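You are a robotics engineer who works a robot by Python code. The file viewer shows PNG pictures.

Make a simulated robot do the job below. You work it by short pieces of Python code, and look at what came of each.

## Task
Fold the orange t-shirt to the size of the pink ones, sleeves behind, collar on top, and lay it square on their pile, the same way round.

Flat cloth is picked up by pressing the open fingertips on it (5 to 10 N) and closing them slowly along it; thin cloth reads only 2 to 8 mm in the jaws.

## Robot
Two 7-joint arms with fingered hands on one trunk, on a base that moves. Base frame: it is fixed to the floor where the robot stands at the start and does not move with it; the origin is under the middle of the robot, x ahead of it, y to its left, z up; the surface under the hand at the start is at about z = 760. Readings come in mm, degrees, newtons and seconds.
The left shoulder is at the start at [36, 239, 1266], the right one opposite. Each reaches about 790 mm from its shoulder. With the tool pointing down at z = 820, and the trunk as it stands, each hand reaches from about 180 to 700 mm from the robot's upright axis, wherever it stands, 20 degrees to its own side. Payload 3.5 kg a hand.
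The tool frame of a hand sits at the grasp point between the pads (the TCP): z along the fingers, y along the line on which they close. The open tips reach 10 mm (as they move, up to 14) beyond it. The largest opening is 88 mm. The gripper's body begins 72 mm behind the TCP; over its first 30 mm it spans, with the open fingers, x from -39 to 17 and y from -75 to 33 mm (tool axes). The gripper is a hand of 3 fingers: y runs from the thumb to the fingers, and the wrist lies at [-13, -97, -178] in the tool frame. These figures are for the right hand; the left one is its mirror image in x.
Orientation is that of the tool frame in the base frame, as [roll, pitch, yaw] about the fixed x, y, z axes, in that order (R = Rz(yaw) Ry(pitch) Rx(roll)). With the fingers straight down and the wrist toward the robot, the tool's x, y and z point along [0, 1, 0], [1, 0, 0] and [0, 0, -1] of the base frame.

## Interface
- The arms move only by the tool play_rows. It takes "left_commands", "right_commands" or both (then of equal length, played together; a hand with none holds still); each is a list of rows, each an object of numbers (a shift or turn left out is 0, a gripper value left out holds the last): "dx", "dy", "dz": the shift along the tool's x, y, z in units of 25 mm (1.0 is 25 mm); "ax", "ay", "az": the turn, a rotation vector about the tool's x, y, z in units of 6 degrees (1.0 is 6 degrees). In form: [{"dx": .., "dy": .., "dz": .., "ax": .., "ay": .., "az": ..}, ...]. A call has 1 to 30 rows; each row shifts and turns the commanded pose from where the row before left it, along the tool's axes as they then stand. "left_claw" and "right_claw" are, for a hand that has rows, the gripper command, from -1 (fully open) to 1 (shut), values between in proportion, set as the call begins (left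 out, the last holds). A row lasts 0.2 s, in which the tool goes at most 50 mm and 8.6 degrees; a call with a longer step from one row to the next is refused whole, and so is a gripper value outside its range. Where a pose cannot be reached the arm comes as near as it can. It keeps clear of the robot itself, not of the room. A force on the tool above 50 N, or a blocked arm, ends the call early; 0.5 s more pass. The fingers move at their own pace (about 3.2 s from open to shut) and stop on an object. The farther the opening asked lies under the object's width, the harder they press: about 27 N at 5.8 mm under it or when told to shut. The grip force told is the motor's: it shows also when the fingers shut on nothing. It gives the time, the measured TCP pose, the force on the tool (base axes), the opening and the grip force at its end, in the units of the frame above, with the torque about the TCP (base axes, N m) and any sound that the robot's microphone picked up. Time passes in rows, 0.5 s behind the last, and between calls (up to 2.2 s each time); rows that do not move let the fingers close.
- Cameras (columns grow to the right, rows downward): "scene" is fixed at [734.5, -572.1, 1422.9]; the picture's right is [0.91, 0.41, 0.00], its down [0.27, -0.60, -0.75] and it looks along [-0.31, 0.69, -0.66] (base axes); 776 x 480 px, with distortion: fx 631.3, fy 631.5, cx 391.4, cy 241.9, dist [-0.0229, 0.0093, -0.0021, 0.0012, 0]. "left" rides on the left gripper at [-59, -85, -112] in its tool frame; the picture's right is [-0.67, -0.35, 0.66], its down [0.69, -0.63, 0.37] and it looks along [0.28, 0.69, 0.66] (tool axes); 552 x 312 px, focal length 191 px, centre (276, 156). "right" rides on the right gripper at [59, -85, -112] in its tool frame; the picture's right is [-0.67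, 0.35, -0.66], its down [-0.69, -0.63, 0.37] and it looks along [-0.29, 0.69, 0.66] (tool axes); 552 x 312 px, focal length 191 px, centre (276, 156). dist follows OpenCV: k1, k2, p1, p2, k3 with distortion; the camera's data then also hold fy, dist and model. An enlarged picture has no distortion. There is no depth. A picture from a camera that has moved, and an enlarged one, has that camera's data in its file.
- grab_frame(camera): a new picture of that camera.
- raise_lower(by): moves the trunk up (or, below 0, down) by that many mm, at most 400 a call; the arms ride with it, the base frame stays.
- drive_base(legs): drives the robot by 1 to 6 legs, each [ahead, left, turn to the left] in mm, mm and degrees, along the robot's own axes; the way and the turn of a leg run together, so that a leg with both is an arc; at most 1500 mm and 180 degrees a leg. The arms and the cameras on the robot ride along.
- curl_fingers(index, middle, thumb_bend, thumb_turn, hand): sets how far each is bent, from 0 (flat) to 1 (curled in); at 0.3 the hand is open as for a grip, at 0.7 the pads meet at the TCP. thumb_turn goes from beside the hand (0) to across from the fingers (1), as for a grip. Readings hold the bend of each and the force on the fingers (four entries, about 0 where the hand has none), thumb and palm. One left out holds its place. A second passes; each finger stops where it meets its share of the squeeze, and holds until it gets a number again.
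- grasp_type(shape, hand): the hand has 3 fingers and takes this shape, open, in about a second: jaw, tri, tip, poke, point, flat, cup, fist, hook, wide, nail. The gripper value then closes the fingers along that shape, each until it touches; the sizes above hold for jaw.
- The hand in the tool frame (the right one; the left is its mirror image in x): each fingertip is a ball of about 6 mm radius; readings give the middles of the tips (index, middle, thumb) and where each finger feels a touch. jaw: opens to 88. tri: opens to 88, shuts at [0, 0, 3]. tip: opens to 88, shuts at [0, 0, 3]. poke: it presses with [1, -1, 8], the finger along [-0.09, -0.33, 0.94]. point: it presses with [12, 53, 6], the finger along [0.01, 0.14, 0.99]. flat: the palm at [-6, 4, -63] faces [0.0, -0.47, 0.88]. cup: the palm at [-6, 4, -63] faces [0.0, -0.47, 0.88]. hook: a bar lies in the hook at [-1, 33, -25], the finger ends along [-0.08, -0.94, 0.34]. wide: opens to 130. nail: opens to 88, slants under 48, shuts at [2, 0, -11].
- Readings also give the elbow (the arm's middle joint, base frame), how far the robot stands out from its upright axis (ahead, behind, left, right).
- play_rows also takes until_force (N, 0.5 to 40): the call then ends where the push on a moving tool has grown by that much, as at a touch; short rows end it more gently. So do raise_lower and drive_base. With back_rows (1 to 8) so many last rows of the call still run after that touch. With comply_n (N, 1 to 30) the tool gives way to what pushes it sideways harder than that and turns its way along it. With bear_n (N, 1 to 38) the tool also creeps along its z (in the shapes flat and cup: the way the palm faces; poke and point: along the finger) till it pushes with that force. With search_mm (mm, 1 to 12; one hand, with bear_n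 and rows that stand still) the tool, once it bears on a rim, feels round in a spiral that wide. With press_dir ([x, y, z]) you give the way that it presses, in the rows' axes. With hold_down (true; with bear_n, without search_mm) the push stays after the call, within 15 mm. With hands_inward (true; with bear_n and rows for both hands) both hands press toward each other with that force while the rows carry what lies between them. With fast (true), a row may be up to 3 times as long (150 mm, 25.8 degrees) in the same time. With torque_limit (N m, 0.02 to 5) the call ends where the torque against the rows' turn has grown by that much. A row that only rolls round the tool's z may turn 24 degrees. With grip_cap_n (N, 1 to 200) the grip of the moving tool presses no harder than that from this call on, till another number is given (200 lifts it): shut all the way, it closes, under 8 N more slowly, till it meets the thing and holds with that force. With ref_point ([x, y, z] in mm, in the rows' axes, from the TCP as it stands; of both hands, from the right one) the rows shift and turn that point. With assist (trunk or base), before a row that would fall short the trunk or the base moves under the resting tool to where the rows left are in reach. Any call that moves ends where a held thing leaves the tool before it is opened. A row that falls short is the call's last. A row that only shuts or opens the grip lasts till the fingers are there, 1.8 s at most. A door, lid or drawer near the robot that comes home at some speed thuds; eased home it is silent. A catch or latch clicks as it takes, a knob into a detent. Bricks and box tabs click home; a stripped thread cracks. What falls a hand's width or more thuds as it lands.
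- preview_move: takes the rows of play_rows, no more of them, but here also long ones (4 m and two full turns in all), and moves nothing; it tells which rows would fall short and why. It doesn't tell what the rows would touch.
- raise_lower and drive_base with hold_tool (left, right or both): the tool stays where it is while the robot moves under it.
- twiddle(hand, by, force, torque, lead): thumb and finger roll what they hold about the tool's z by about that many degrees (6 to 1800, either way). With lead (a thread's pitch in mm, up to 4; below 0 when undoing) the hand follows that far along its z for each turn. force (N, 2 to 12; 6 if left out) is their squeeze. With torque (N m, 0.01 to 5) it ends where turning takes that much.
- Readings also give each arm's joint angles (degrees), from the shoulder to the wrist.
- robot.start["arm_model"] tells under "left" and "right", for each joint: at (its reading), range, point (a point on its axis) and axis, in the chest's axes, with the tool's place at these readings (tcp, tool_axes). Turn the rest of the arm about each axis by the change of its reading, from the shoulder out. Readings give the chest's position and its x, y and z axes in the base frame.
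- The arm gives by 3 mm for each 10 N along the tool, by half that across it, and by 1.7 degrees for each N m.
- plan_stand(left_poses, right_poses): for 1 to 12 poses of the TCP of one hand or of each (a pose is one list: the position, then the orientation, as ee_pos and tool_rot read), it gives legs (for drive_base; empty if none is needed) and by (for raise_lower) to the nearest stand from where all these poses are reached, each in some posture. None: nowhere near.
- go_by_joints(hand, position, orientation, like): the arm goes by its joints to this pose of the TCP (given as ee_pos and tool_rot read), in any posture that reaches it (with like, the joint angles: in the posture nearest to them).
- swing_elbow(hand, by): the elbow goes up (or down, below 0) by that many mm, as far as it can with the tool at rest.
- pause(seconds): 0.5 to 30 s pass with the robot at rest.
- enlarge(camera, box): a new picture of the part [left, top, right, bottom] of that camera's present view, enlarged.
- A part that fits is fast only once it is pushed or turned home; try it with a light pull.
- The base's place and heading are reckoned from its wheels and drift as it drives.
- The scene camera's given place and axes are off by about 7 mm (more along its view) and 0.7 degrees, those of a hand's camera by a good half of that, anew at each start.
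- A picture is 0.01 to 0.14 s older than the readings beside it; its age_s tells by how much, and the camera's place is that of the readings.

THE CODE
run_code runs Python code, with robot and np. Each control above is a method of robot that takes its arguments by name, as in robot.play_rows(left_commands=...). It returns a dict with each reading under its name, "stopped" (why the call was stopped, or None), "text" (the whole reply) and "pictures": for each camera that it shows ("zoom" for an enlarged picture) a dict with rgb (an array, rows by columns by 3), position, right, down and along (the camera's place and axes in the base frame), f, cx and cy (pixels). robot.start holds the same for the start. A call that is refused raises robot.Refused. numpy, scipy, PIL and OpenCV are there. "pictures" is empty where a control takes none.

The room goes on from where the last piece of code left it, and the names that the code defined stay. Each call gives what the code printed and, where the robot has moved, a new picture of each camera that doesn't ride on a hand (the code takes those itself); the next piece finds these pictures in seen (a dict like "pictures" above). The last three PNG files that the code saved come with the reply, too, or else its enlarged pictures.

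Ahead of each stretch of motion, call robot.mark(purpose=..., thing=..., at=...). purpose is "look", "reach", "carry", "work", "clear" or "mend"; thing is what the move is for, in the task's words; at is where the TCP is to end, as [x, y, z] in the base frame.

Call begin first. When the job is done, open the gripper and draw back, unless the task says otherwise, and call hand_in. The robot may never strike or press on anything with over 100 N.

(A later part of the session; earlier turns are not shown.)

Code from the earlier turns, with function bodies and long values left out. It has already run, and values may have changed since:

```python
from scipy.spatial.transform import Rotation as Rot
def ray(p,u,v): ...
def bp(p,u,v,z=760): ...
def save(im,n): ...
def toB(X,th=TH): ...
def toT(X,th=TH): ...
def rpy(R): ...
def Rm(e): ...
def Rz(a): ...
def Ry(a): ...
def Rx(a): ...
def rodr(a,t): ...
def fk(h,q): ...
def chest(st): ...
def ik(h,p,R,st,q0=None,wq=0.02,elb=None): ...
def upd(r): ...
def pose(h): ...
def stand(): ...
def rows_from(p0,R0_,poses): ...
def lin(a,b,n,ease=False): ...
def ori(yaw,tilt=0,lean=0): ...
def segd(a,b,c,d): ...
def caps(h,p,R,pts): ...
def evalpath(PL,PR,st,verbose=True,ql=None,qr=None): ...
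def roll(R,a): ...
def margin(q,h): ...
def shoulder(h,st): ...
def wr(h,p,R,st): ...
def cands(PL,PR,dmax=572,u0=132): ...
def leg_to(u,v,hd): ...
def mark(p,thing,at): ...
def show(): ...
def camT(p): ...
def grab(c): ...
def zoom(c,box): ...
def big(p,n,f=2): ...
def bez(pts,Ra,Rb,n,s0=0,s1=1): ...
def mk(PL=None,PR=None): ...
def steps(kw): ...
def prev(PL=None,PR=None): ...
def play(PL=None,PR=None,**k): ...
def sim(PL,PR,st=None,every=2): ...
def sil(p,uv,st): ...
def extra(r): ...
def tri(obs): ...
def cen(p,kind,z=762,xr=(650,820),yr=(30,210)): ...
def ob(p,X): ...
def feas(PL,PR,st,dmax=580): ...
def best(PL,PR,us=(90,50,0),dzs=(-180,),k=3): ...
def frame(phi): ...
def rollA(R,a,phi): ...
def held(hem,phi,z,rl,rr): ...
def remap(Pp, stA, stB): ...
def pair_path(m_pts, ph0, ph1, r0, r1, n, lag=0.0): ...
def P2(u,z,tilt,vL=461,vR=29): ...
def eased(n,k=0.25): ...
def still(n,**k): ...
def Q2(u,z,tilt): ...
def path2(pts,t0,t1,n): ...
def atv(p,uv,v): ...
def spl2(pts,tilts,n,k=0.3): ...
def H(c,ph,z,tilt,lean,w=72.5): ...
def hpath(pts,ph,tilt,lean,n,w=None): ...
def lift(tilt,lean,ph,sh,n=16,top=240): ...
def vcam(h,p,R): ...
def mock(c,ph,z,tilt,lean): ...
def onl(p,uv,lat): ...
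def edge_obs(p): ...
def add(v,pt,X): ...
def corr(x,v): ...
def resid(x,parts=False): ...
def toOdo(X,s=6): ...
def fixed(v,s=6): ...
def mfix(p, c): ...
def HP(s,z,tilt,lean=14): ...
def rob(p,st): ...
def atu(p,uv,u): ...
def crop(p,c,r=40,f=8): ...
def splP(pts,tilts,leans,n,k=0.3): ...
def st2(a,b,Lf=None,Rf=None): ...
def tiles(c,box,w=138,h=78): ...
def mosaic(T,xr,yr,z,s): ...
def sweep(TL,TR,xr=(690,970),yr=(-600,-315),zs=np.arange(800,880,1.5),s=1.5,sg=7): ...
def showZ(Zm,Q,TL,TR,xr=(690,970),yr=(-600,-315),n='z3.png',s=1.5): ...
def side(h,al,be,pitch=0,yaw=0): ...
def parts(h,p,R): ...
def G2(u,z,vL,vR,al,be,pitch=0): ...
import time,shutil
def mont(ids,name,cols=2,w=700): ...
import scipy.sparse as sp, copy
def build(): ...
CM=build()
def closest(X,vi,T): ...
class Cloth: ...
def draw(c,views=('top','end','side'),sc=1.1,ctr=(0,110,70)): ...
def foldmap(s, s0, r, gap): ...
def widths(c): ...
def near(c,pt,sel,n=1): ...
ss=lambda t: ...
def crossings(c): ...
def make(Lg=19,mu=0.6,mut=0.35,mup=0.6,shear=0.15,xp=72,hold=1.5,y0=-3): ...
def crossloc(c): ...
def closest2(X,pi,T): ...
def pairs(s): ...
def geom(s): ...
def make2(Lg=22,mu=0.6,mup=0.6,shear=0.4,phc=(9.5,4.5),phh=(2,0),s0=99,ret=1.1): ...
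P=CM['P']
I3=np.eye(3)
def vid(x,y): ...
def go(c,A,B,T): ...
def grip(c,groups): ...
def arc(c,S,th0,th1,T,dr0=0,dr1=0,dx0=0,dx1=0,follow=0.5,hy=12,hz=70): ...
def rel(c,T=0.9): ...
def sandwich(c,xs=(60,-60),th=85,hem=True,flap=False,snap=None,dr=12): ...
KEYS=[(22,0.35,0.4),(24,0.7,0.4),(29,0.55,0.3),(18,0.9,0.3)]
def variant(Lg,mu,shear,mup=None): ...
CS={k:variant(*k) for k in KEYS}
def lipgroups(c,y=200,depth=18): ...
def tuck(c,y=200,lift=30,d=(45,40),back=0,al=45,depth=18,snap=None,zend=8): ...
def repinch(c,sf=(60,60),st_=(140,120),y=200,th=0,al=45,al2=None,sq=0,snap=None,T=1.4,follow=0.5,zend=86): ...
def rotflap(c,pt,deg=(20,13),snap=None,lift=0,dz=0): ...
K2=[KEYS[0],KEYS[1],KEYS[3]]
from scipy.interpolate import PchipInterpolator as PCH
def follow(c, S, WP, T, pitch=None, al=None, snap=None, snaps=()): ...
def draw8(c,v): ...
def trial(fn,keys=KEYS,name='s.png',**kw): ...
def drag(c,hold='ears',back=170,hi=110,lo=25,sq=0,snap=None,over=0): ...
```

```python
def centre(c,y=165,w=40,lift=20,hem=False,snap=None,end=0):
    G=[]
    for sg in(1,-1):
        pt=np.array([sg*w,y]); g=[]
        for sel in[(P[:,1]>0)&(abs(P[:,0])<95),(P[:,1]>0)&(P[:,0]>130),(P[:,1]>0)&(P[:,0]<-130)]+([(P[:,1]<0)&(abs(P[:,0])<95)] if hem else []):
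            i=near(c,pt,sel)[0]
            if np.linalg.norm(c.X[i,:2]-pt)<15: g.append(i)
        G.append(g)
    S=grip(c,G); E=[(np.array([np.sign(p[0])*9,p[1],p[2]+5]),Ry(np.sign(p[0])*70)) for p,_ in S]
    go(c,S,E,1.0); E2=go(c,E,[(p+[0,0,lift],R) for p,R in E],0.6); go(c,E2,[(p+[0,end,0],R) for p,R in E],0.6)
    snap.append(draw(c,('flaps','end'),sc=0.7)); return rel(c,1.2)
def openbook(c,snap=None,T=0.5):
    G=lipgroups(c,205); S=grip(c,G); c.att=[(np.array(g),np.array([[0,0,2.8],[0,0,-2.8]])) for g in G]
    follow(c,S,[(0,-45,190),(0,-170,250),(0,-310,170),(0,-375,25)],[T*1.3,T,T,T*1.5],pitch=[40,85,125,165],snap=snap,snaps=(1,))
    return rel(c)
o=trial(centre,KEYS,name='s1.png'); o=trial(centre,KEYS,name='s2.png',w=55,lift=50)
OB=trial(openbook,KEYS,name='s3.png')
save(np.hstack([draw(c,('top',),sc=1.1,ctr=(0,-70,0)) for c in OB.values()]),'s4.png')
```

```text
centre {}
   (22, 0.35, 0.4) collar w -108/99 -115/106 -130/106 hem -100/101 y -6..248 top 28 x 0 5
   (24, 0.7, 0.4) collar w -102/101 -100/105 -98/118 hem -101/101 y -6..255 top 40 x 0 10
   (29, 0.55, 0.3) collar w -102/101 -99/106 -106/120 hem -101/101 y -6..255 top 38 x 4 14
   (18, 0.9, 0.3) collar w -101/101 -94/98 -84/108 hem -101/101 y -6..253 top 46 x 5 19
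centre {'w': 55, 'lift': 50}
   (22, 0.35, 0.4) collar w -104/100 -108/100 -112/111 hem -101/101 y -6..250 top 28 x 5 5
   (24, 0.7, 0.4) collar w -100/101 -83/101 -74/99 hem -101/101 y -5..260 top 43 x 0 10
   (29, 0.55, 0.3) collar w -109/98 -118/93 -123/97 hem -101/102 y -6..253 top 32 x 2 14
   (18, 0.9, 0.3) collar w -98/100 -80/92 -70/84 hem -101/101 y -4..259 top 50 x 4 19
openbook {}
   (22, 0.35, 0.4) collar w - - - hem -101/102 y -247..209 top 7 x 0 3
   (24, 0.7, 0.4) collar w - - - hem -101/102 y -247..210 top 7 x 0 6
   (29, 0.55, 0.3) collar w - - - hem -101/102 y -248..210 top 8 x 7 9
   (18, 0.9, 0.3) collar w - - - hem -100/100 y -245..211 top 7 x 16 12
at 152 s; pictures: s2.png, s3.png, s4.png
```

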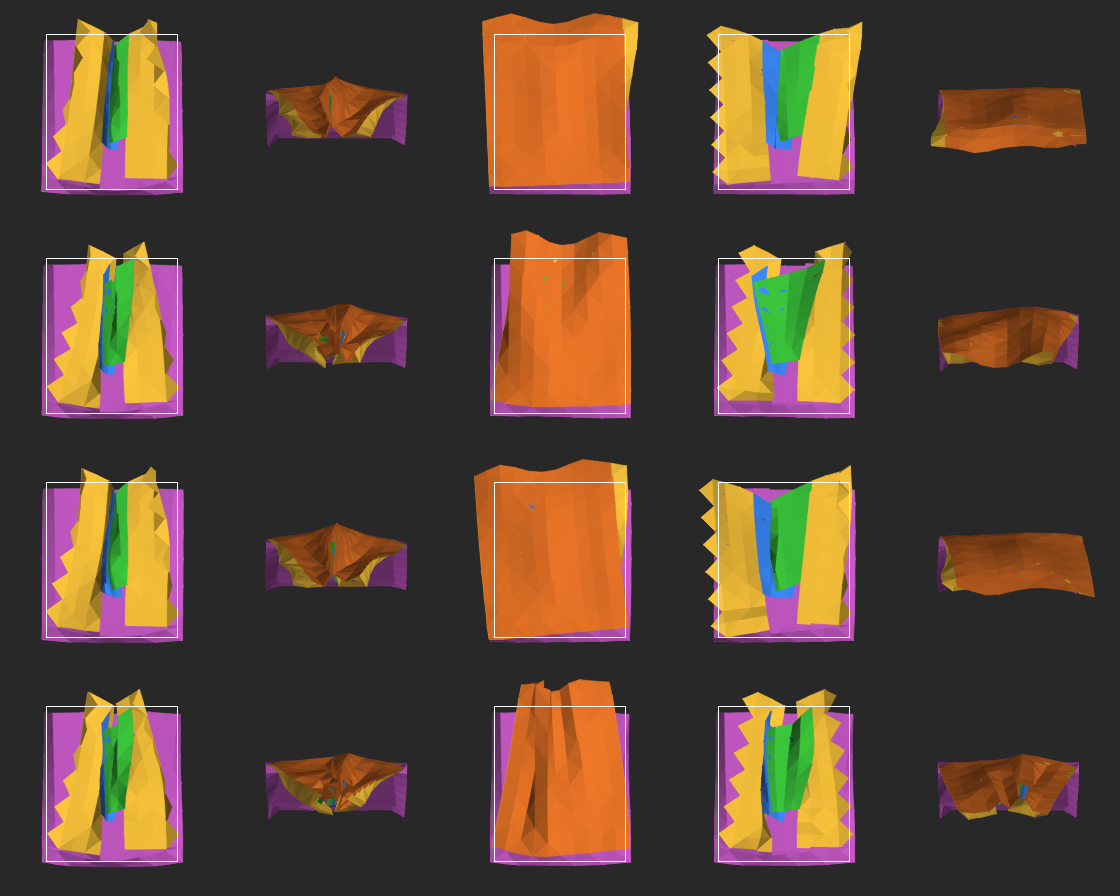

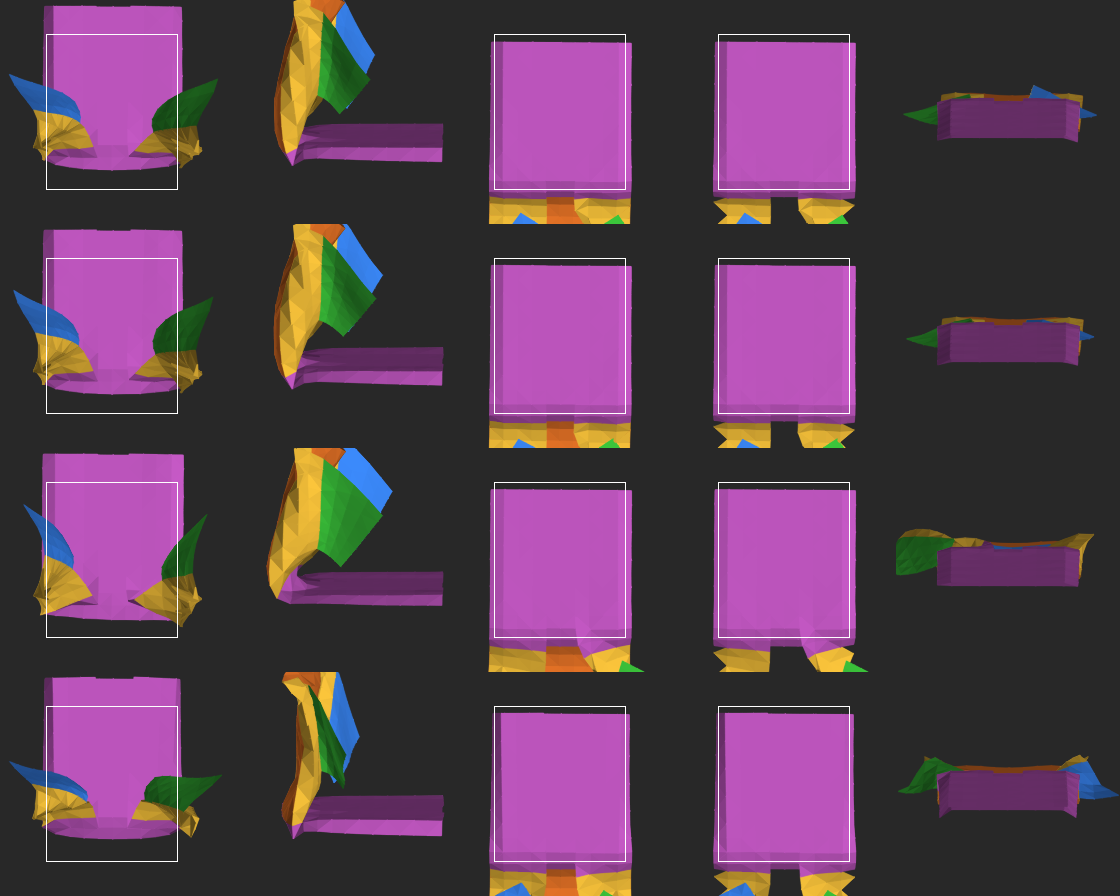

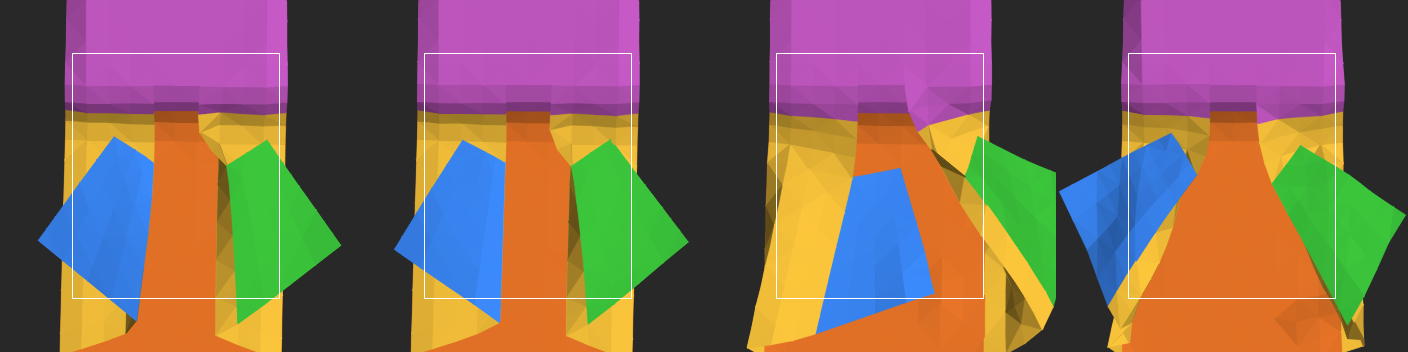

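```python
def score(c):
    X=c.X; k=P[:,1]>0; return '%3d(%4d/%3d) all %3d top %2d'%(np.ptp(X[k,0])+4-0,X[k&(X[:,1]>130),0].min()-2,X[k&(X[:,1]>130),0].max()+2,np.ptp(X[:,0])+4,X[:,2].max()-58)
def centre(c,y=165,w=40,lift=20,hem=False,snap=None,end=0,flaps=True):
    G=[]
    for sg in(1,-1):
        pt=np.array([sg*w,y]); g=[]
        for sel in[(P[:,1]>0)&(abs(P[:,0])<95)]+([(P[:,1]>0)&(P[:,0]>130),(P[:,1]>0)&(P[:,0]<-130)] if flaps else [])+([(P[:,1]<0)&(abs(P[:,0])<95),(P[:,1]<0)&(abs(P[:,0])>110)] if hem else []):
            i=near(c,pt,sel)[0]
            if np.linalg.norm(c.X[i,:2]-pt)<15: g.append(i)
        G.append(g)
    S=grip(c,G); E=[(np.array([np.sign(p[0])*(2.5*len(g)+5),p[1],p[2]+6]),Ry(np.sign(p[0])*60)) for (p,_),g in zip(S,G)]
    go(c,S,E,0.9)
    if lift: E2=go(c,E,[(p+[0,0,lift],R) for p,R in E],0.5); go(c,E2,[(p+[0,end,0],R) for p,R in E],0.5)
    if snap is not None: snap.append(draw(c,('flaps','end'),sc=0.7))
    return rel(c,1.0)
t0=time.time()
for kw in[dict(w=50,lift=0),dict(w=50,lift=40),dict(w=50,lift=80),dict(w=50,lift=40,y=135),dict(w=50,lift=40,y=190),dict(w=62,lift=0)]:
    print(kw,' | '.join(score(centre(copy.deepcopy(CS[k]),**kw)) for k in KEYS),round(time.time()-t0))
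```

```text
{'w': 50, 'lift': 0} 239(-124/115) all 239 top 26 | 225( -96/123) all 225 top 39 | 244(-119/124) all 244 top 26 | 218( -93/116) all 218 top 41 10
{'w': 50, 'lift': 40} 219( -93/118) all 219 top 42 | 209( -83/109) all 211 top 61 | 216( -93/114) all 216 top 57 | 200( -81/ 88) all 203 top 49 26
{'w': 50, 'lift': 80} 220( -74/120) all 221 top 47 | 211( -67/112) all 214 top 67 | 219( -69/121) all 223 top 55 | 196( -56/ 97) all 202 top 61 41
{'w': 50, 'lift': 40, 'y': 135} 223(-104/119) all 223 top 26 | 206( -69/106) all 208 top 57 | 220(-106/114) all 220 top 33 | 203( -64/105) all 207 top 47 56
{'w': 50, 'lift': 40, 'y': 190} 222(-115/106) all 222 top 29 | 206( -97/105) all 206 top 42 | 238(-140/ 94) all 242 top 32 | 201( -91/ 93) all 203 top 48 72
{'w': 62, 'lift': 0} 210( -87/109) all 210 top 49 | 213( -86/112) all 213 top 53 | 224(-111/112) all 224 top 31 | 221( -88/120) all 222 top 41 82
at 152 s; pictures: none, as the robot has not moved
```

```python
def withp(c,m):
    c=copy.deepcopy(c);c.mup=m;return c
t0=time.time();ims=[]
for m in(0.25,0.6):
  for kw in[dict(w=50,lift=0,hem=True),dict(w=50,lift=50,hem=True)]:
    o=[centre(withp(CS[k],m),**kw) for k in KEYS]
    print(m,kw,' | '.join(score(c) for c in o),[crossings(c) for c in o],round(time.time()-t0)); ims.append(np.hstack([draw(c,('flaps','end'),sc=0.65) for c in o]))
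save(np.vstack(ims),'s.png')
```

```text
0.25 {'w': 50, 'lift': 0, 'hem': True} 238(-110/128) all 238 top 26 | 239(-113/125) all 239 top 26 | 244(-117/127) all 244 top 27 | 240(-116/123) all 240 top 24 [4, 0, 0, 0] 11
0.25 {'w': 50, 'lift': 50, 'hem': True} 237(-105/132) all 237 top 26 | 241(-113/128) all 241 top 27 | 244(-114/130) all 244 top 29 | 233(-111/121) all 233 top 29 [4, 5, 5, 0] 28
0.6 {'w': 50, 'lift': 0, 'hem': True} 227(-108/118) all 227 top 35 | 238(-115/122) all 238 top 29 | 233(-108/124) all 233 top 31 | 216(-103/112) all 216 top 44 [5, 8, 0, 19] 38
0.6 {'w': 50, 'lift': 50, 'hem': True} 229(-109/120) all 229 top 32 | 233(-116/116) all 233 top 31 | 216( -99/114) all 216 top 56 | 222( -94/116) all 222 top 43 [24, 0, 3, 16] 54
at 152 s; pictures: s.png
```

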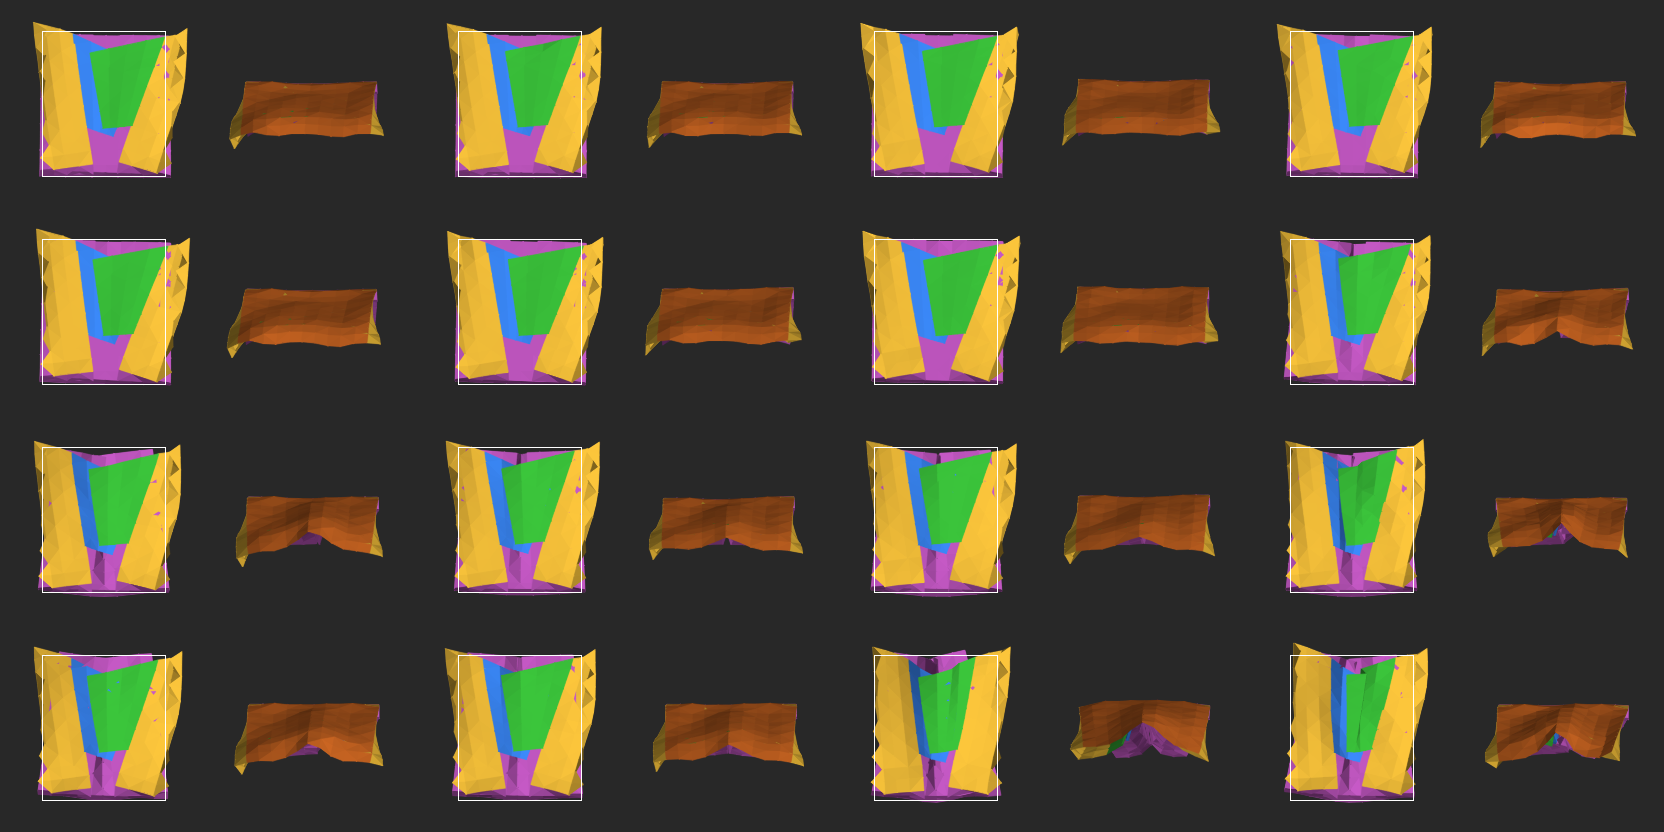

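```python
def path1(c,S,pts,T):
    tt=np.r_[0,np.cumsum(T)]; fs=[PCH(tt,np.array([s_[0]]+list(p))) for s_,p in zip(S,pts)]
    c.run(tt[-1],lambda t:[(f(t*tt[-1]),s_[1]) for f,s_ in zip(fs,S)])
def adjust(c,xT=68,snap=None):
    for sg in(-1,1):
        i=vid(sg*279,147); S=grip(c,[[i]]); p=S[0][0]; y0=c.X[vid(0,240),1]; e=np.array([-sg*xT,y0+100,22])
        path1(c,S,[[p*0.85+e*0.15+[0,0,60],p*0.4+e*0.6+[0,0,70],e]],[0.4,0.5,0.6]); rel(c,0.4)
    return c
OA={k:adjust(copy.deepcopy(c)) for k,c in OB.items()}
for c in OA.values():
    k=(P[:,1]>100); print(np.ptp(c.X[k,0]).round(),c.X[:,1].min().round(),crossings(c))
save(np.hstack([draw(c,('top',),sc=1.0,ctr=(0,-100,0)) for c in OA.values()]),'s0.png')
def edgegrip(c,x=70,hem=False):
    G=[]
    for sg in(1,-1):
        a=vid(sg*x,228); g=[a]+list(near(c,c.X[a,:2],(P[:,1]>0)&(P[:,0]*sg>115)))
        if hem: g+=list(near(c,c.X[a,:2],(P[:,1]<0)&(P[:,0]*sg>110)))+list(near(c,c.X[a,:2],(P[:,1]<0)&(abs(P[:,0])<95)))
        G.append(g)
    return grip(c,G)
def close_a(c,T=0.5,hi=270,snap=None,x=80):
    S=edgegrip(c,x); y0=S[0][0][1]
    follow(c,S,[(0,70,hi*0.55),(0,-y0+10,hi),(0,-y0+150,hi*0.5+65),(0,-y0+218,88)],[T*1.2,T,T,T*1.1],pitch=[-50,-95,-135,-165],snap=snap,snaps=(1,2))
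    return rel(c)
CS0=CS;CS=OA
o=trial(close_a,KEYS,name='s1.png',T=0.5); o=trial(close_a,KEYS,name='s2.png',T=0.2); o=trial(close_a,KEYS,name='s3.png',T=0.5,hi=120)
CS=CS0
```

```text
203.0 -247.0 0
203.0 -248.0 0
200.0 -250.0 0
201.0 -245.0 2
close_a {'T': 0.5}
   (22, 0.35, 0.4) collar w -104/100 -120/117 -124/121 hem -100/100 y -6..241 top 24 x 3 4
   (24, 0.7, 0.4) collar w -104/105 -123/127 -133/129 hem -100/100 y -9..237 top 28 x 9 8
   (29, 0.55, 0.3) collar w -102/102 -118/121 -122/129 hem -101/102 y -8..237 top 28 x 2 12
   (18, 0.9, 0.3) collar w -103/108 -119/124 -121/129 hem -99/99 y -12..234 top 21 x 29 15
close_a {'T': 0.2}
   (22, 0.35, 0.4) collar w -105/97 -106/96 -107/108 hem -102/99 y -6..254 top 28 x 4 3
   (24, 0.7, 0.4) collar w -103/100 -105/107 -113/117 hem -101/101 y -6..244 top 26 x 12 5
   (29, 0.55, 0.3) collar w -102/101 -103/99 -103/106 hem -101/102 y -6..252 top 28 x 7 8
   (18, 0.9, 0.3) collar w -102/101 -100/102 -110/111 hem -99/99 y -7..240 top 29 x 24 10
close_a {'T': 0.5, 'hi': 120}
   (22, 0.35, 0.4) collar w -104/99 -102/101 -101/102 hem -102/99 y -10..238 top 26 x 0 5
   (24, 0.7, 0.4) collar w -102/101 -101/101 -103/101 hem -101/101 y -9..238 top 29 x 30 9
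   (29, 0.55, 0.3) collar w -102/101 -102/102 -102/101 hem -101/102 y -9..237 top 28 x 30 14
   (18, 0.9, 0.3) collar w -100/103 -101/100 -99/99 hem -99/98 y -13..233 top 33 x 44 18
at 152 s; pictures: s1.png, s2.png, s3.png
```

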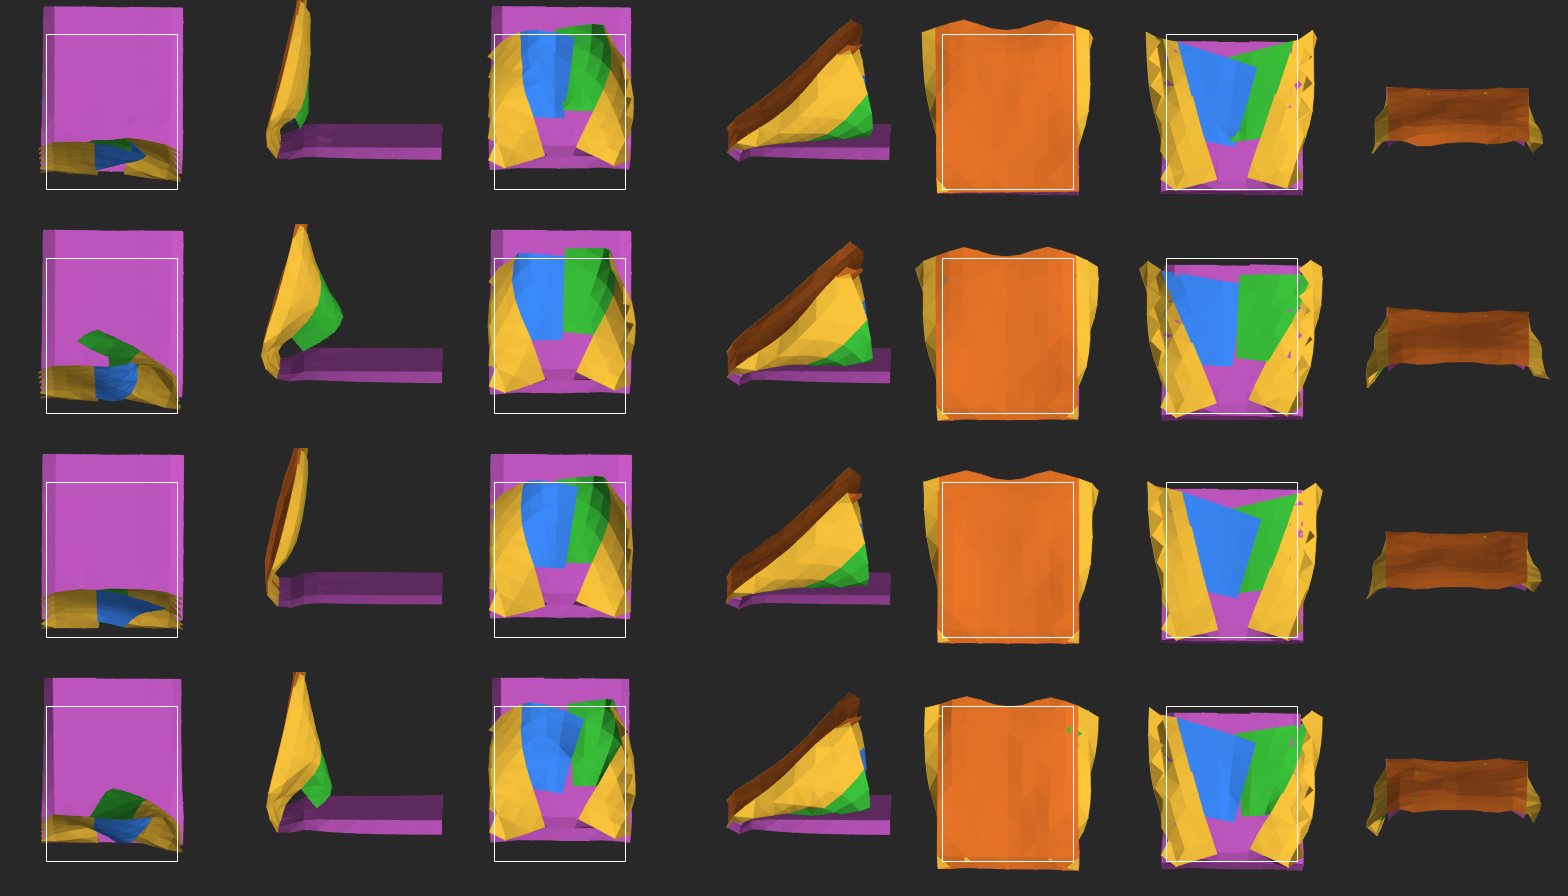

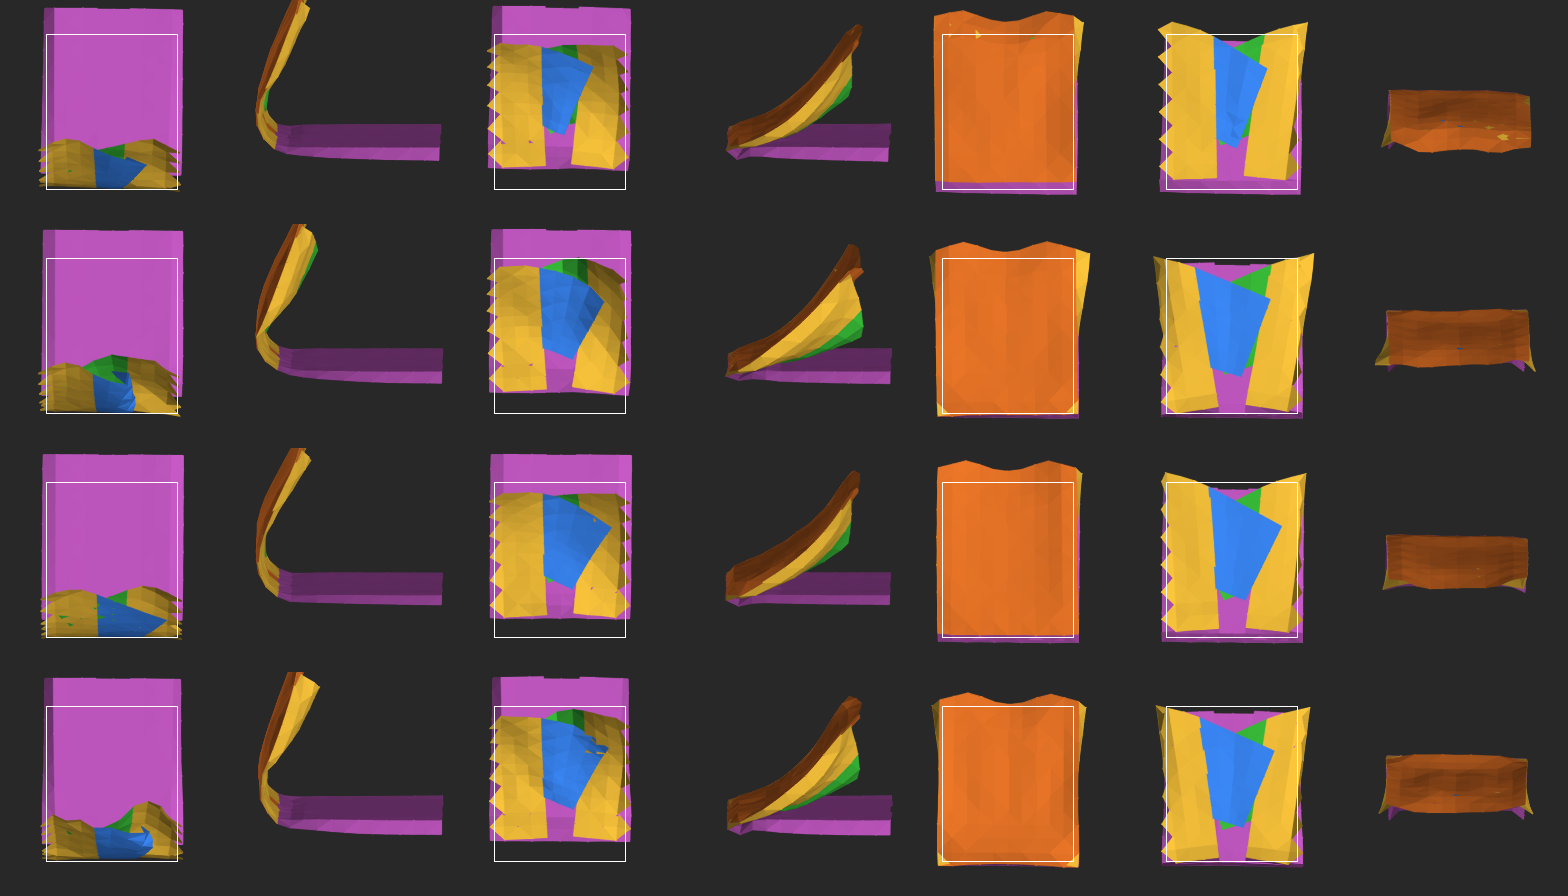

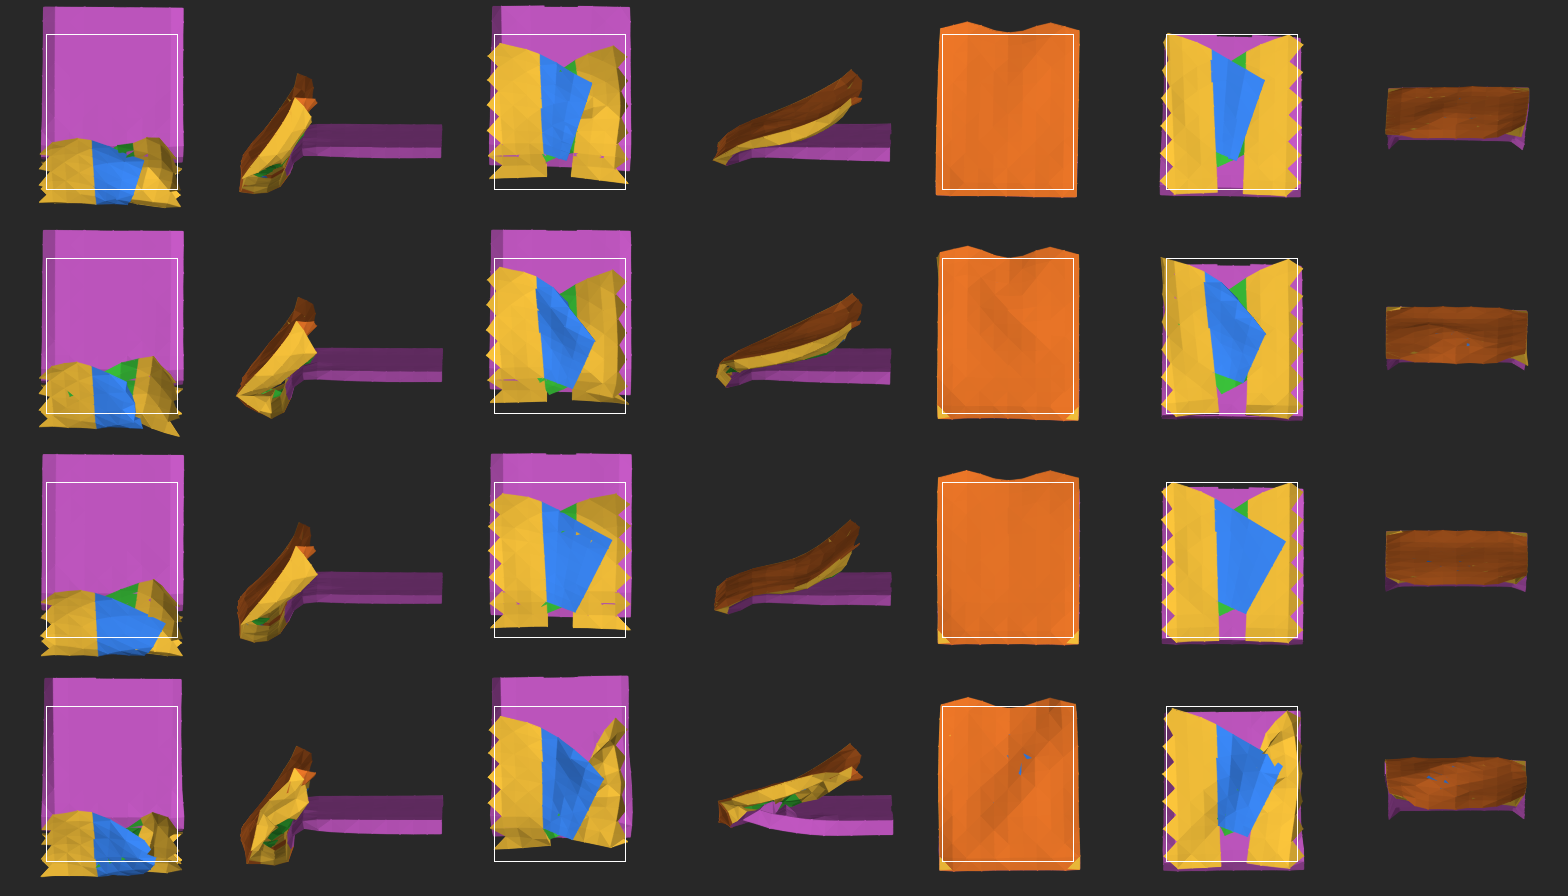

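```python
def openlow(c,snap=None,T=0.6,hi=150,sq=0):
    G=lipgroups(c,205); S=grip(c,G); c.att=[(np.array(g),np.array([[0,0,2.8],[0,0,-2.8]])) for g in G]
    follow(c,S,[(sq,-50,hi-10),(sq,-190,hi),(sq,-310,hi-50),(sq,-400,25)],[T,T,T,T*1.2],pitch=[60,130,160,170],snap=snap,snaps=(1,))
    return rel(c)
OL={k:openlow(copy.deepcopy(CS[k])) for k in KEYS}
save(np.hstack([draw(c,('top',),sc=1.0,ctr=(0,-100,0)) for c in OL.values()]),'s0.png')
def close_l(c,T=0.55,hi=120,snap=None,x=80,ears=False,end=200,sq=0):
    S=grip(c,[[vid(60,250)],[vid(-60,250)]]) if ears else edgegrip(c,x); y0=S[0][0][1]
    if ears: end+=25
    follow(c,S,[(0,15,25),(sq,90,hi*0.6),(sq,-y0+0,hi),(sq,-y0+120,hi-5),(sq,-y0+end,95)],[0.4,T,T,T,T],pitch=[-90,-90,-80,-65,-55],snap=snap,snaps=(2,4))
    return rel(c)
CS=OL; o=trial(close_l,KEYS,name='s1.png',ears=True)
CS=OA; o=trial(close_l,KEYS,name='s2.png'); CS=CS0
```

```text
close_l {'ears': True}
   (22, 0.35, 0.4) collar w -112/105 -121/119 -103/76 hem -103/102 y -24..209 top 60 x 91 4
   (24, 0.7, 0.4) collar w -113/111 -109/115 -93/89 hem -99/110 y -22..230 top 71 x 53 8
   (29, 0.55, 0.3) collar w -112/118 -109/123 -84/125 hem -100/123 y -23..242 top 73 x 49 12
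   (18, 0.9, 0.3) collar w -118/88 -128/102 -78/59 hem -99/102 y -21..222 top 64 x 67 15
close_l {}
   (22, 0.35, 0.4) collar w -103/100 -104/99 -104/99 hem -101/100 y -22..222 top 25 x 11 5
   (24, 0.7, 0.4) collar w -104/100 -105/98 -104/97 hem -101/101 y -23..221 top 31 x 27 9
   (29, 0.55, 0.3) collar w -101/102 -103/101 -103/101 hem -101/102 y -23..222 top 19 x 9 15
   (18, 0.9, 0.3) collar w -101/101 -102/101 -100/99 hem -99/99 y -22..217 top 29 x 16 19
at 152 s; pictures: s0.png, s1.png, s2.png
```

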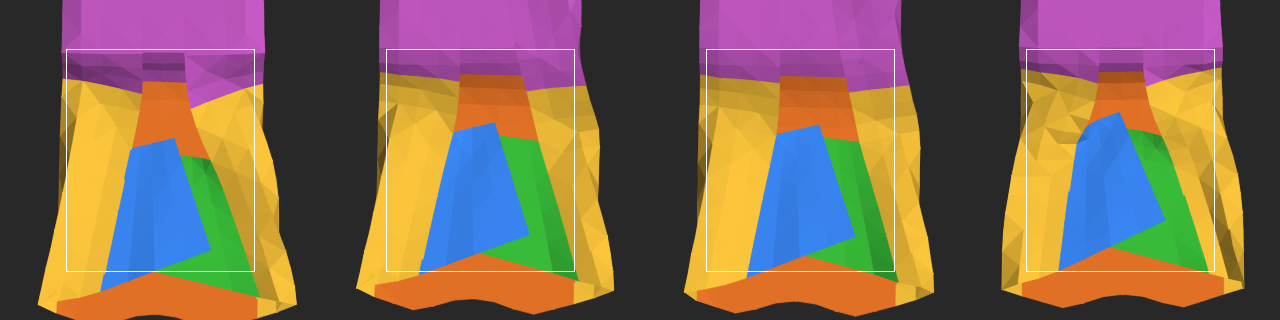

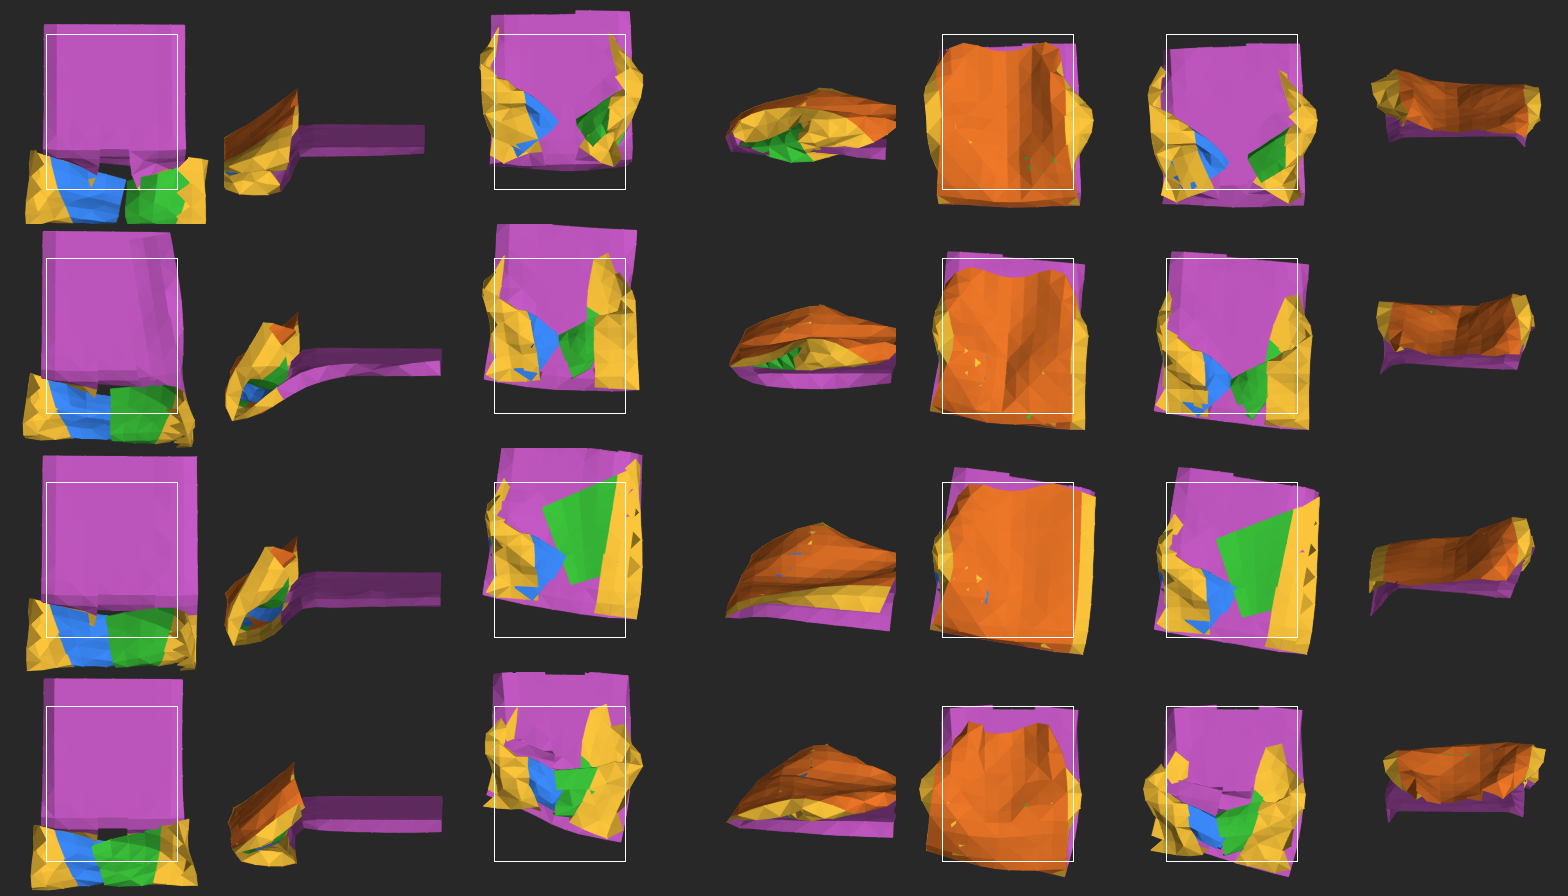

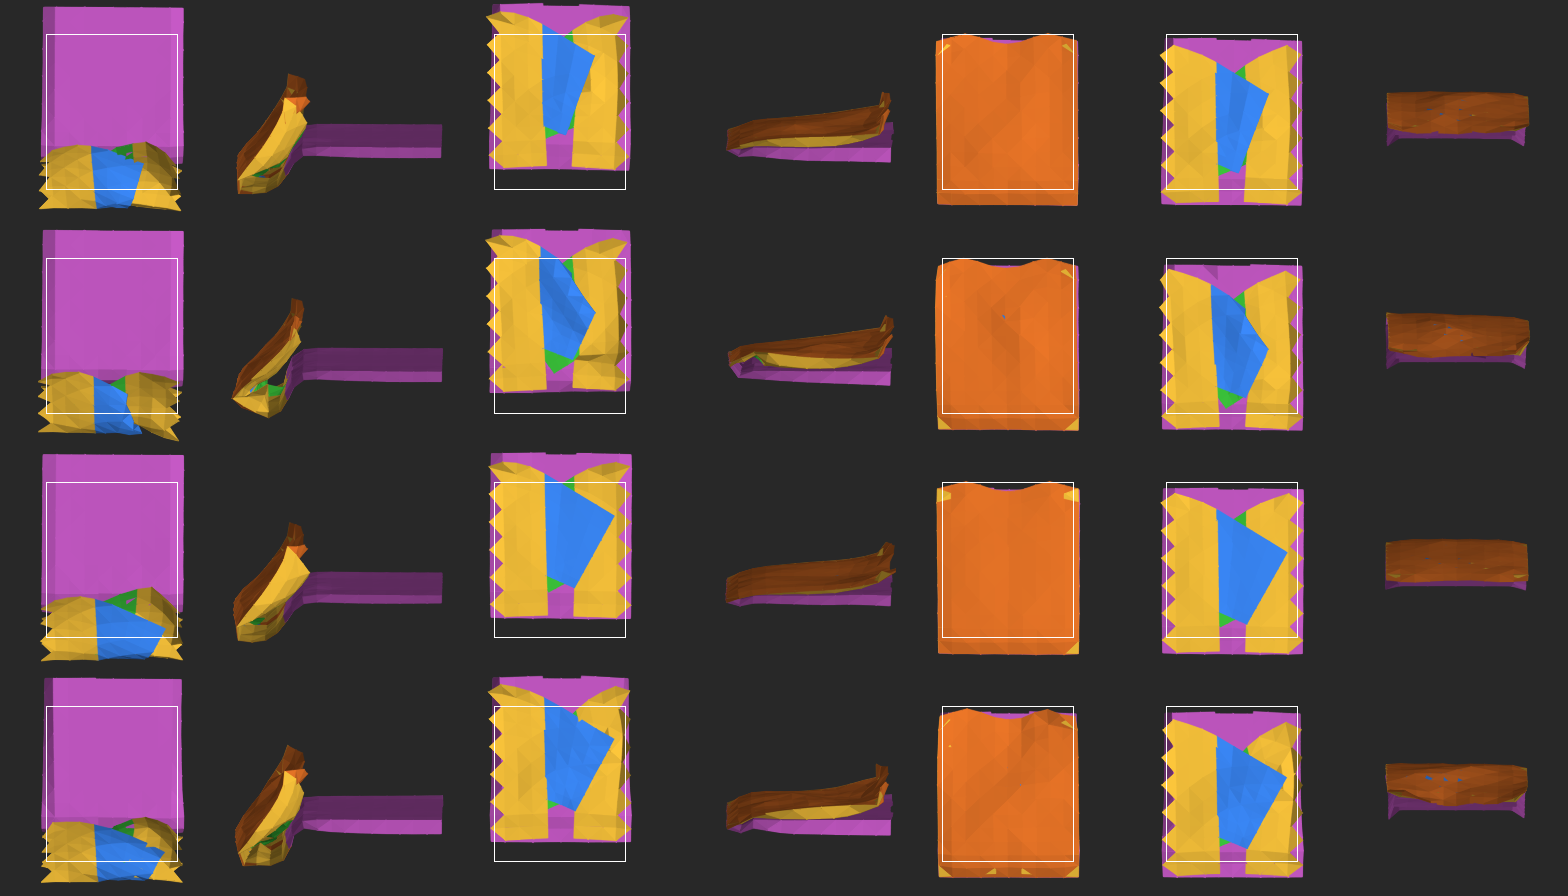

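```python
def open2(c,snap=None,T=0.6,sq=(0,0,0,0),al=25,end=-365,zs=(170,245,165,30),ys=(-40,-165,-300),pitch=(0,0,0,0),alE=None):
    G=lipgroups(c,200); S=grip(c,G); c.att=[(np.array(g),np.array([[0,0,2.8],[0,0,-2.8]])) for g in G]
    S=go(c,S,[(np.array([np.sign(p[0])*98,p[1],92.]),Ry(-np.sign(p[0])*(90-al))) for p,_ in S],0.5)
    follow(c,S,[(sq[0],ys[0],zs[0]),(sq[1],ys[1],zs[1]),(sq[2],ys[2],zs[2]),(sq[3],end,zs[3])],[T*1.3,T,T,T*1.4],pitch=list(pitch))
    return rel(c)
def showopen(cs): return np.hstack([draw(c,('top',),sc=0.9,ctr=(0,-85,0)) for c in cs])
def st_open(c):
    return 'T %s %s hem end %d top end %d'%(c.X[vid(-279,147)].round().astype(int),c.X[vid(279,147)].round().astype(int),c.X[P[:,1]<-220,1].mean(),c.X[vid(0,240),1])
ims=[];t0=time.time()
for kw in[dict(),dict(sq=(15,25,15,0)),dict(sq=(-5,-10,-10,-5)),dict(zs=(140,175,120,30))]:
    o=[open2(withp(CS[k],0.3),**kw) for k in KEYS]; print(kw,[st_open(c) for c in o],round(time.time()-t0)); ims.append(showopen(o))
save(np.vstack(ims),'s.png')
```

```text
{} ['T [-128 -127    3] [ 107 -143    5] hem end 207 top end -227', 'T [-129 -126    3] [ 115 -140   27] hem end 208 top end -227', 'T [-127 -133    5] [ -37 -180   13] hem end 208 top end -232', 'T [-154  -90    2] [150 -98   2] hem end 208 top end -227'] 17
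{'sq': (15, 25, 15, 0)} ['T [-129 -129    3] [ -67 -163   21] hem end 206 top end -229', 'T [-125 -130    3] [163 -98   2] hem end 208 top end -227', 'T [  32 -175   38] [  -8 -164   29] hem end 208 top end -231', 'T [-42 -68  20] [148 -97   2] hem end 206 top end -227'] 34
{'sq': (-5, -10, -10, -5)} ['T [-129 -126    3] [ 106 -141    4] hem end 207 top end -225', 'T [-129 -127    3] [ 121 -137   21] hem end 208 top end -226', 'T [-128 -130    4] [ -37 -188    6] hem end 208 top end -231', 'T [-156  -82    2] [152 -96   2] hem end 208 top end -226'] 51
{'zs': (140, 175, 120, 30)} ['T [  49 -169    5] [ 13 -92  11] hem end 204 top end -231', 'T [  45 -172    6] [ -2 -92  11] hem end 206 top end -230', 'T [  51 -167    6] [ -45 -184    6] hem end 207 top end -232', 'T [  37 -146    6] [ -38 -172   11] hem end 205 top end -232'] 70
at 152 s; pictures: s.png
```

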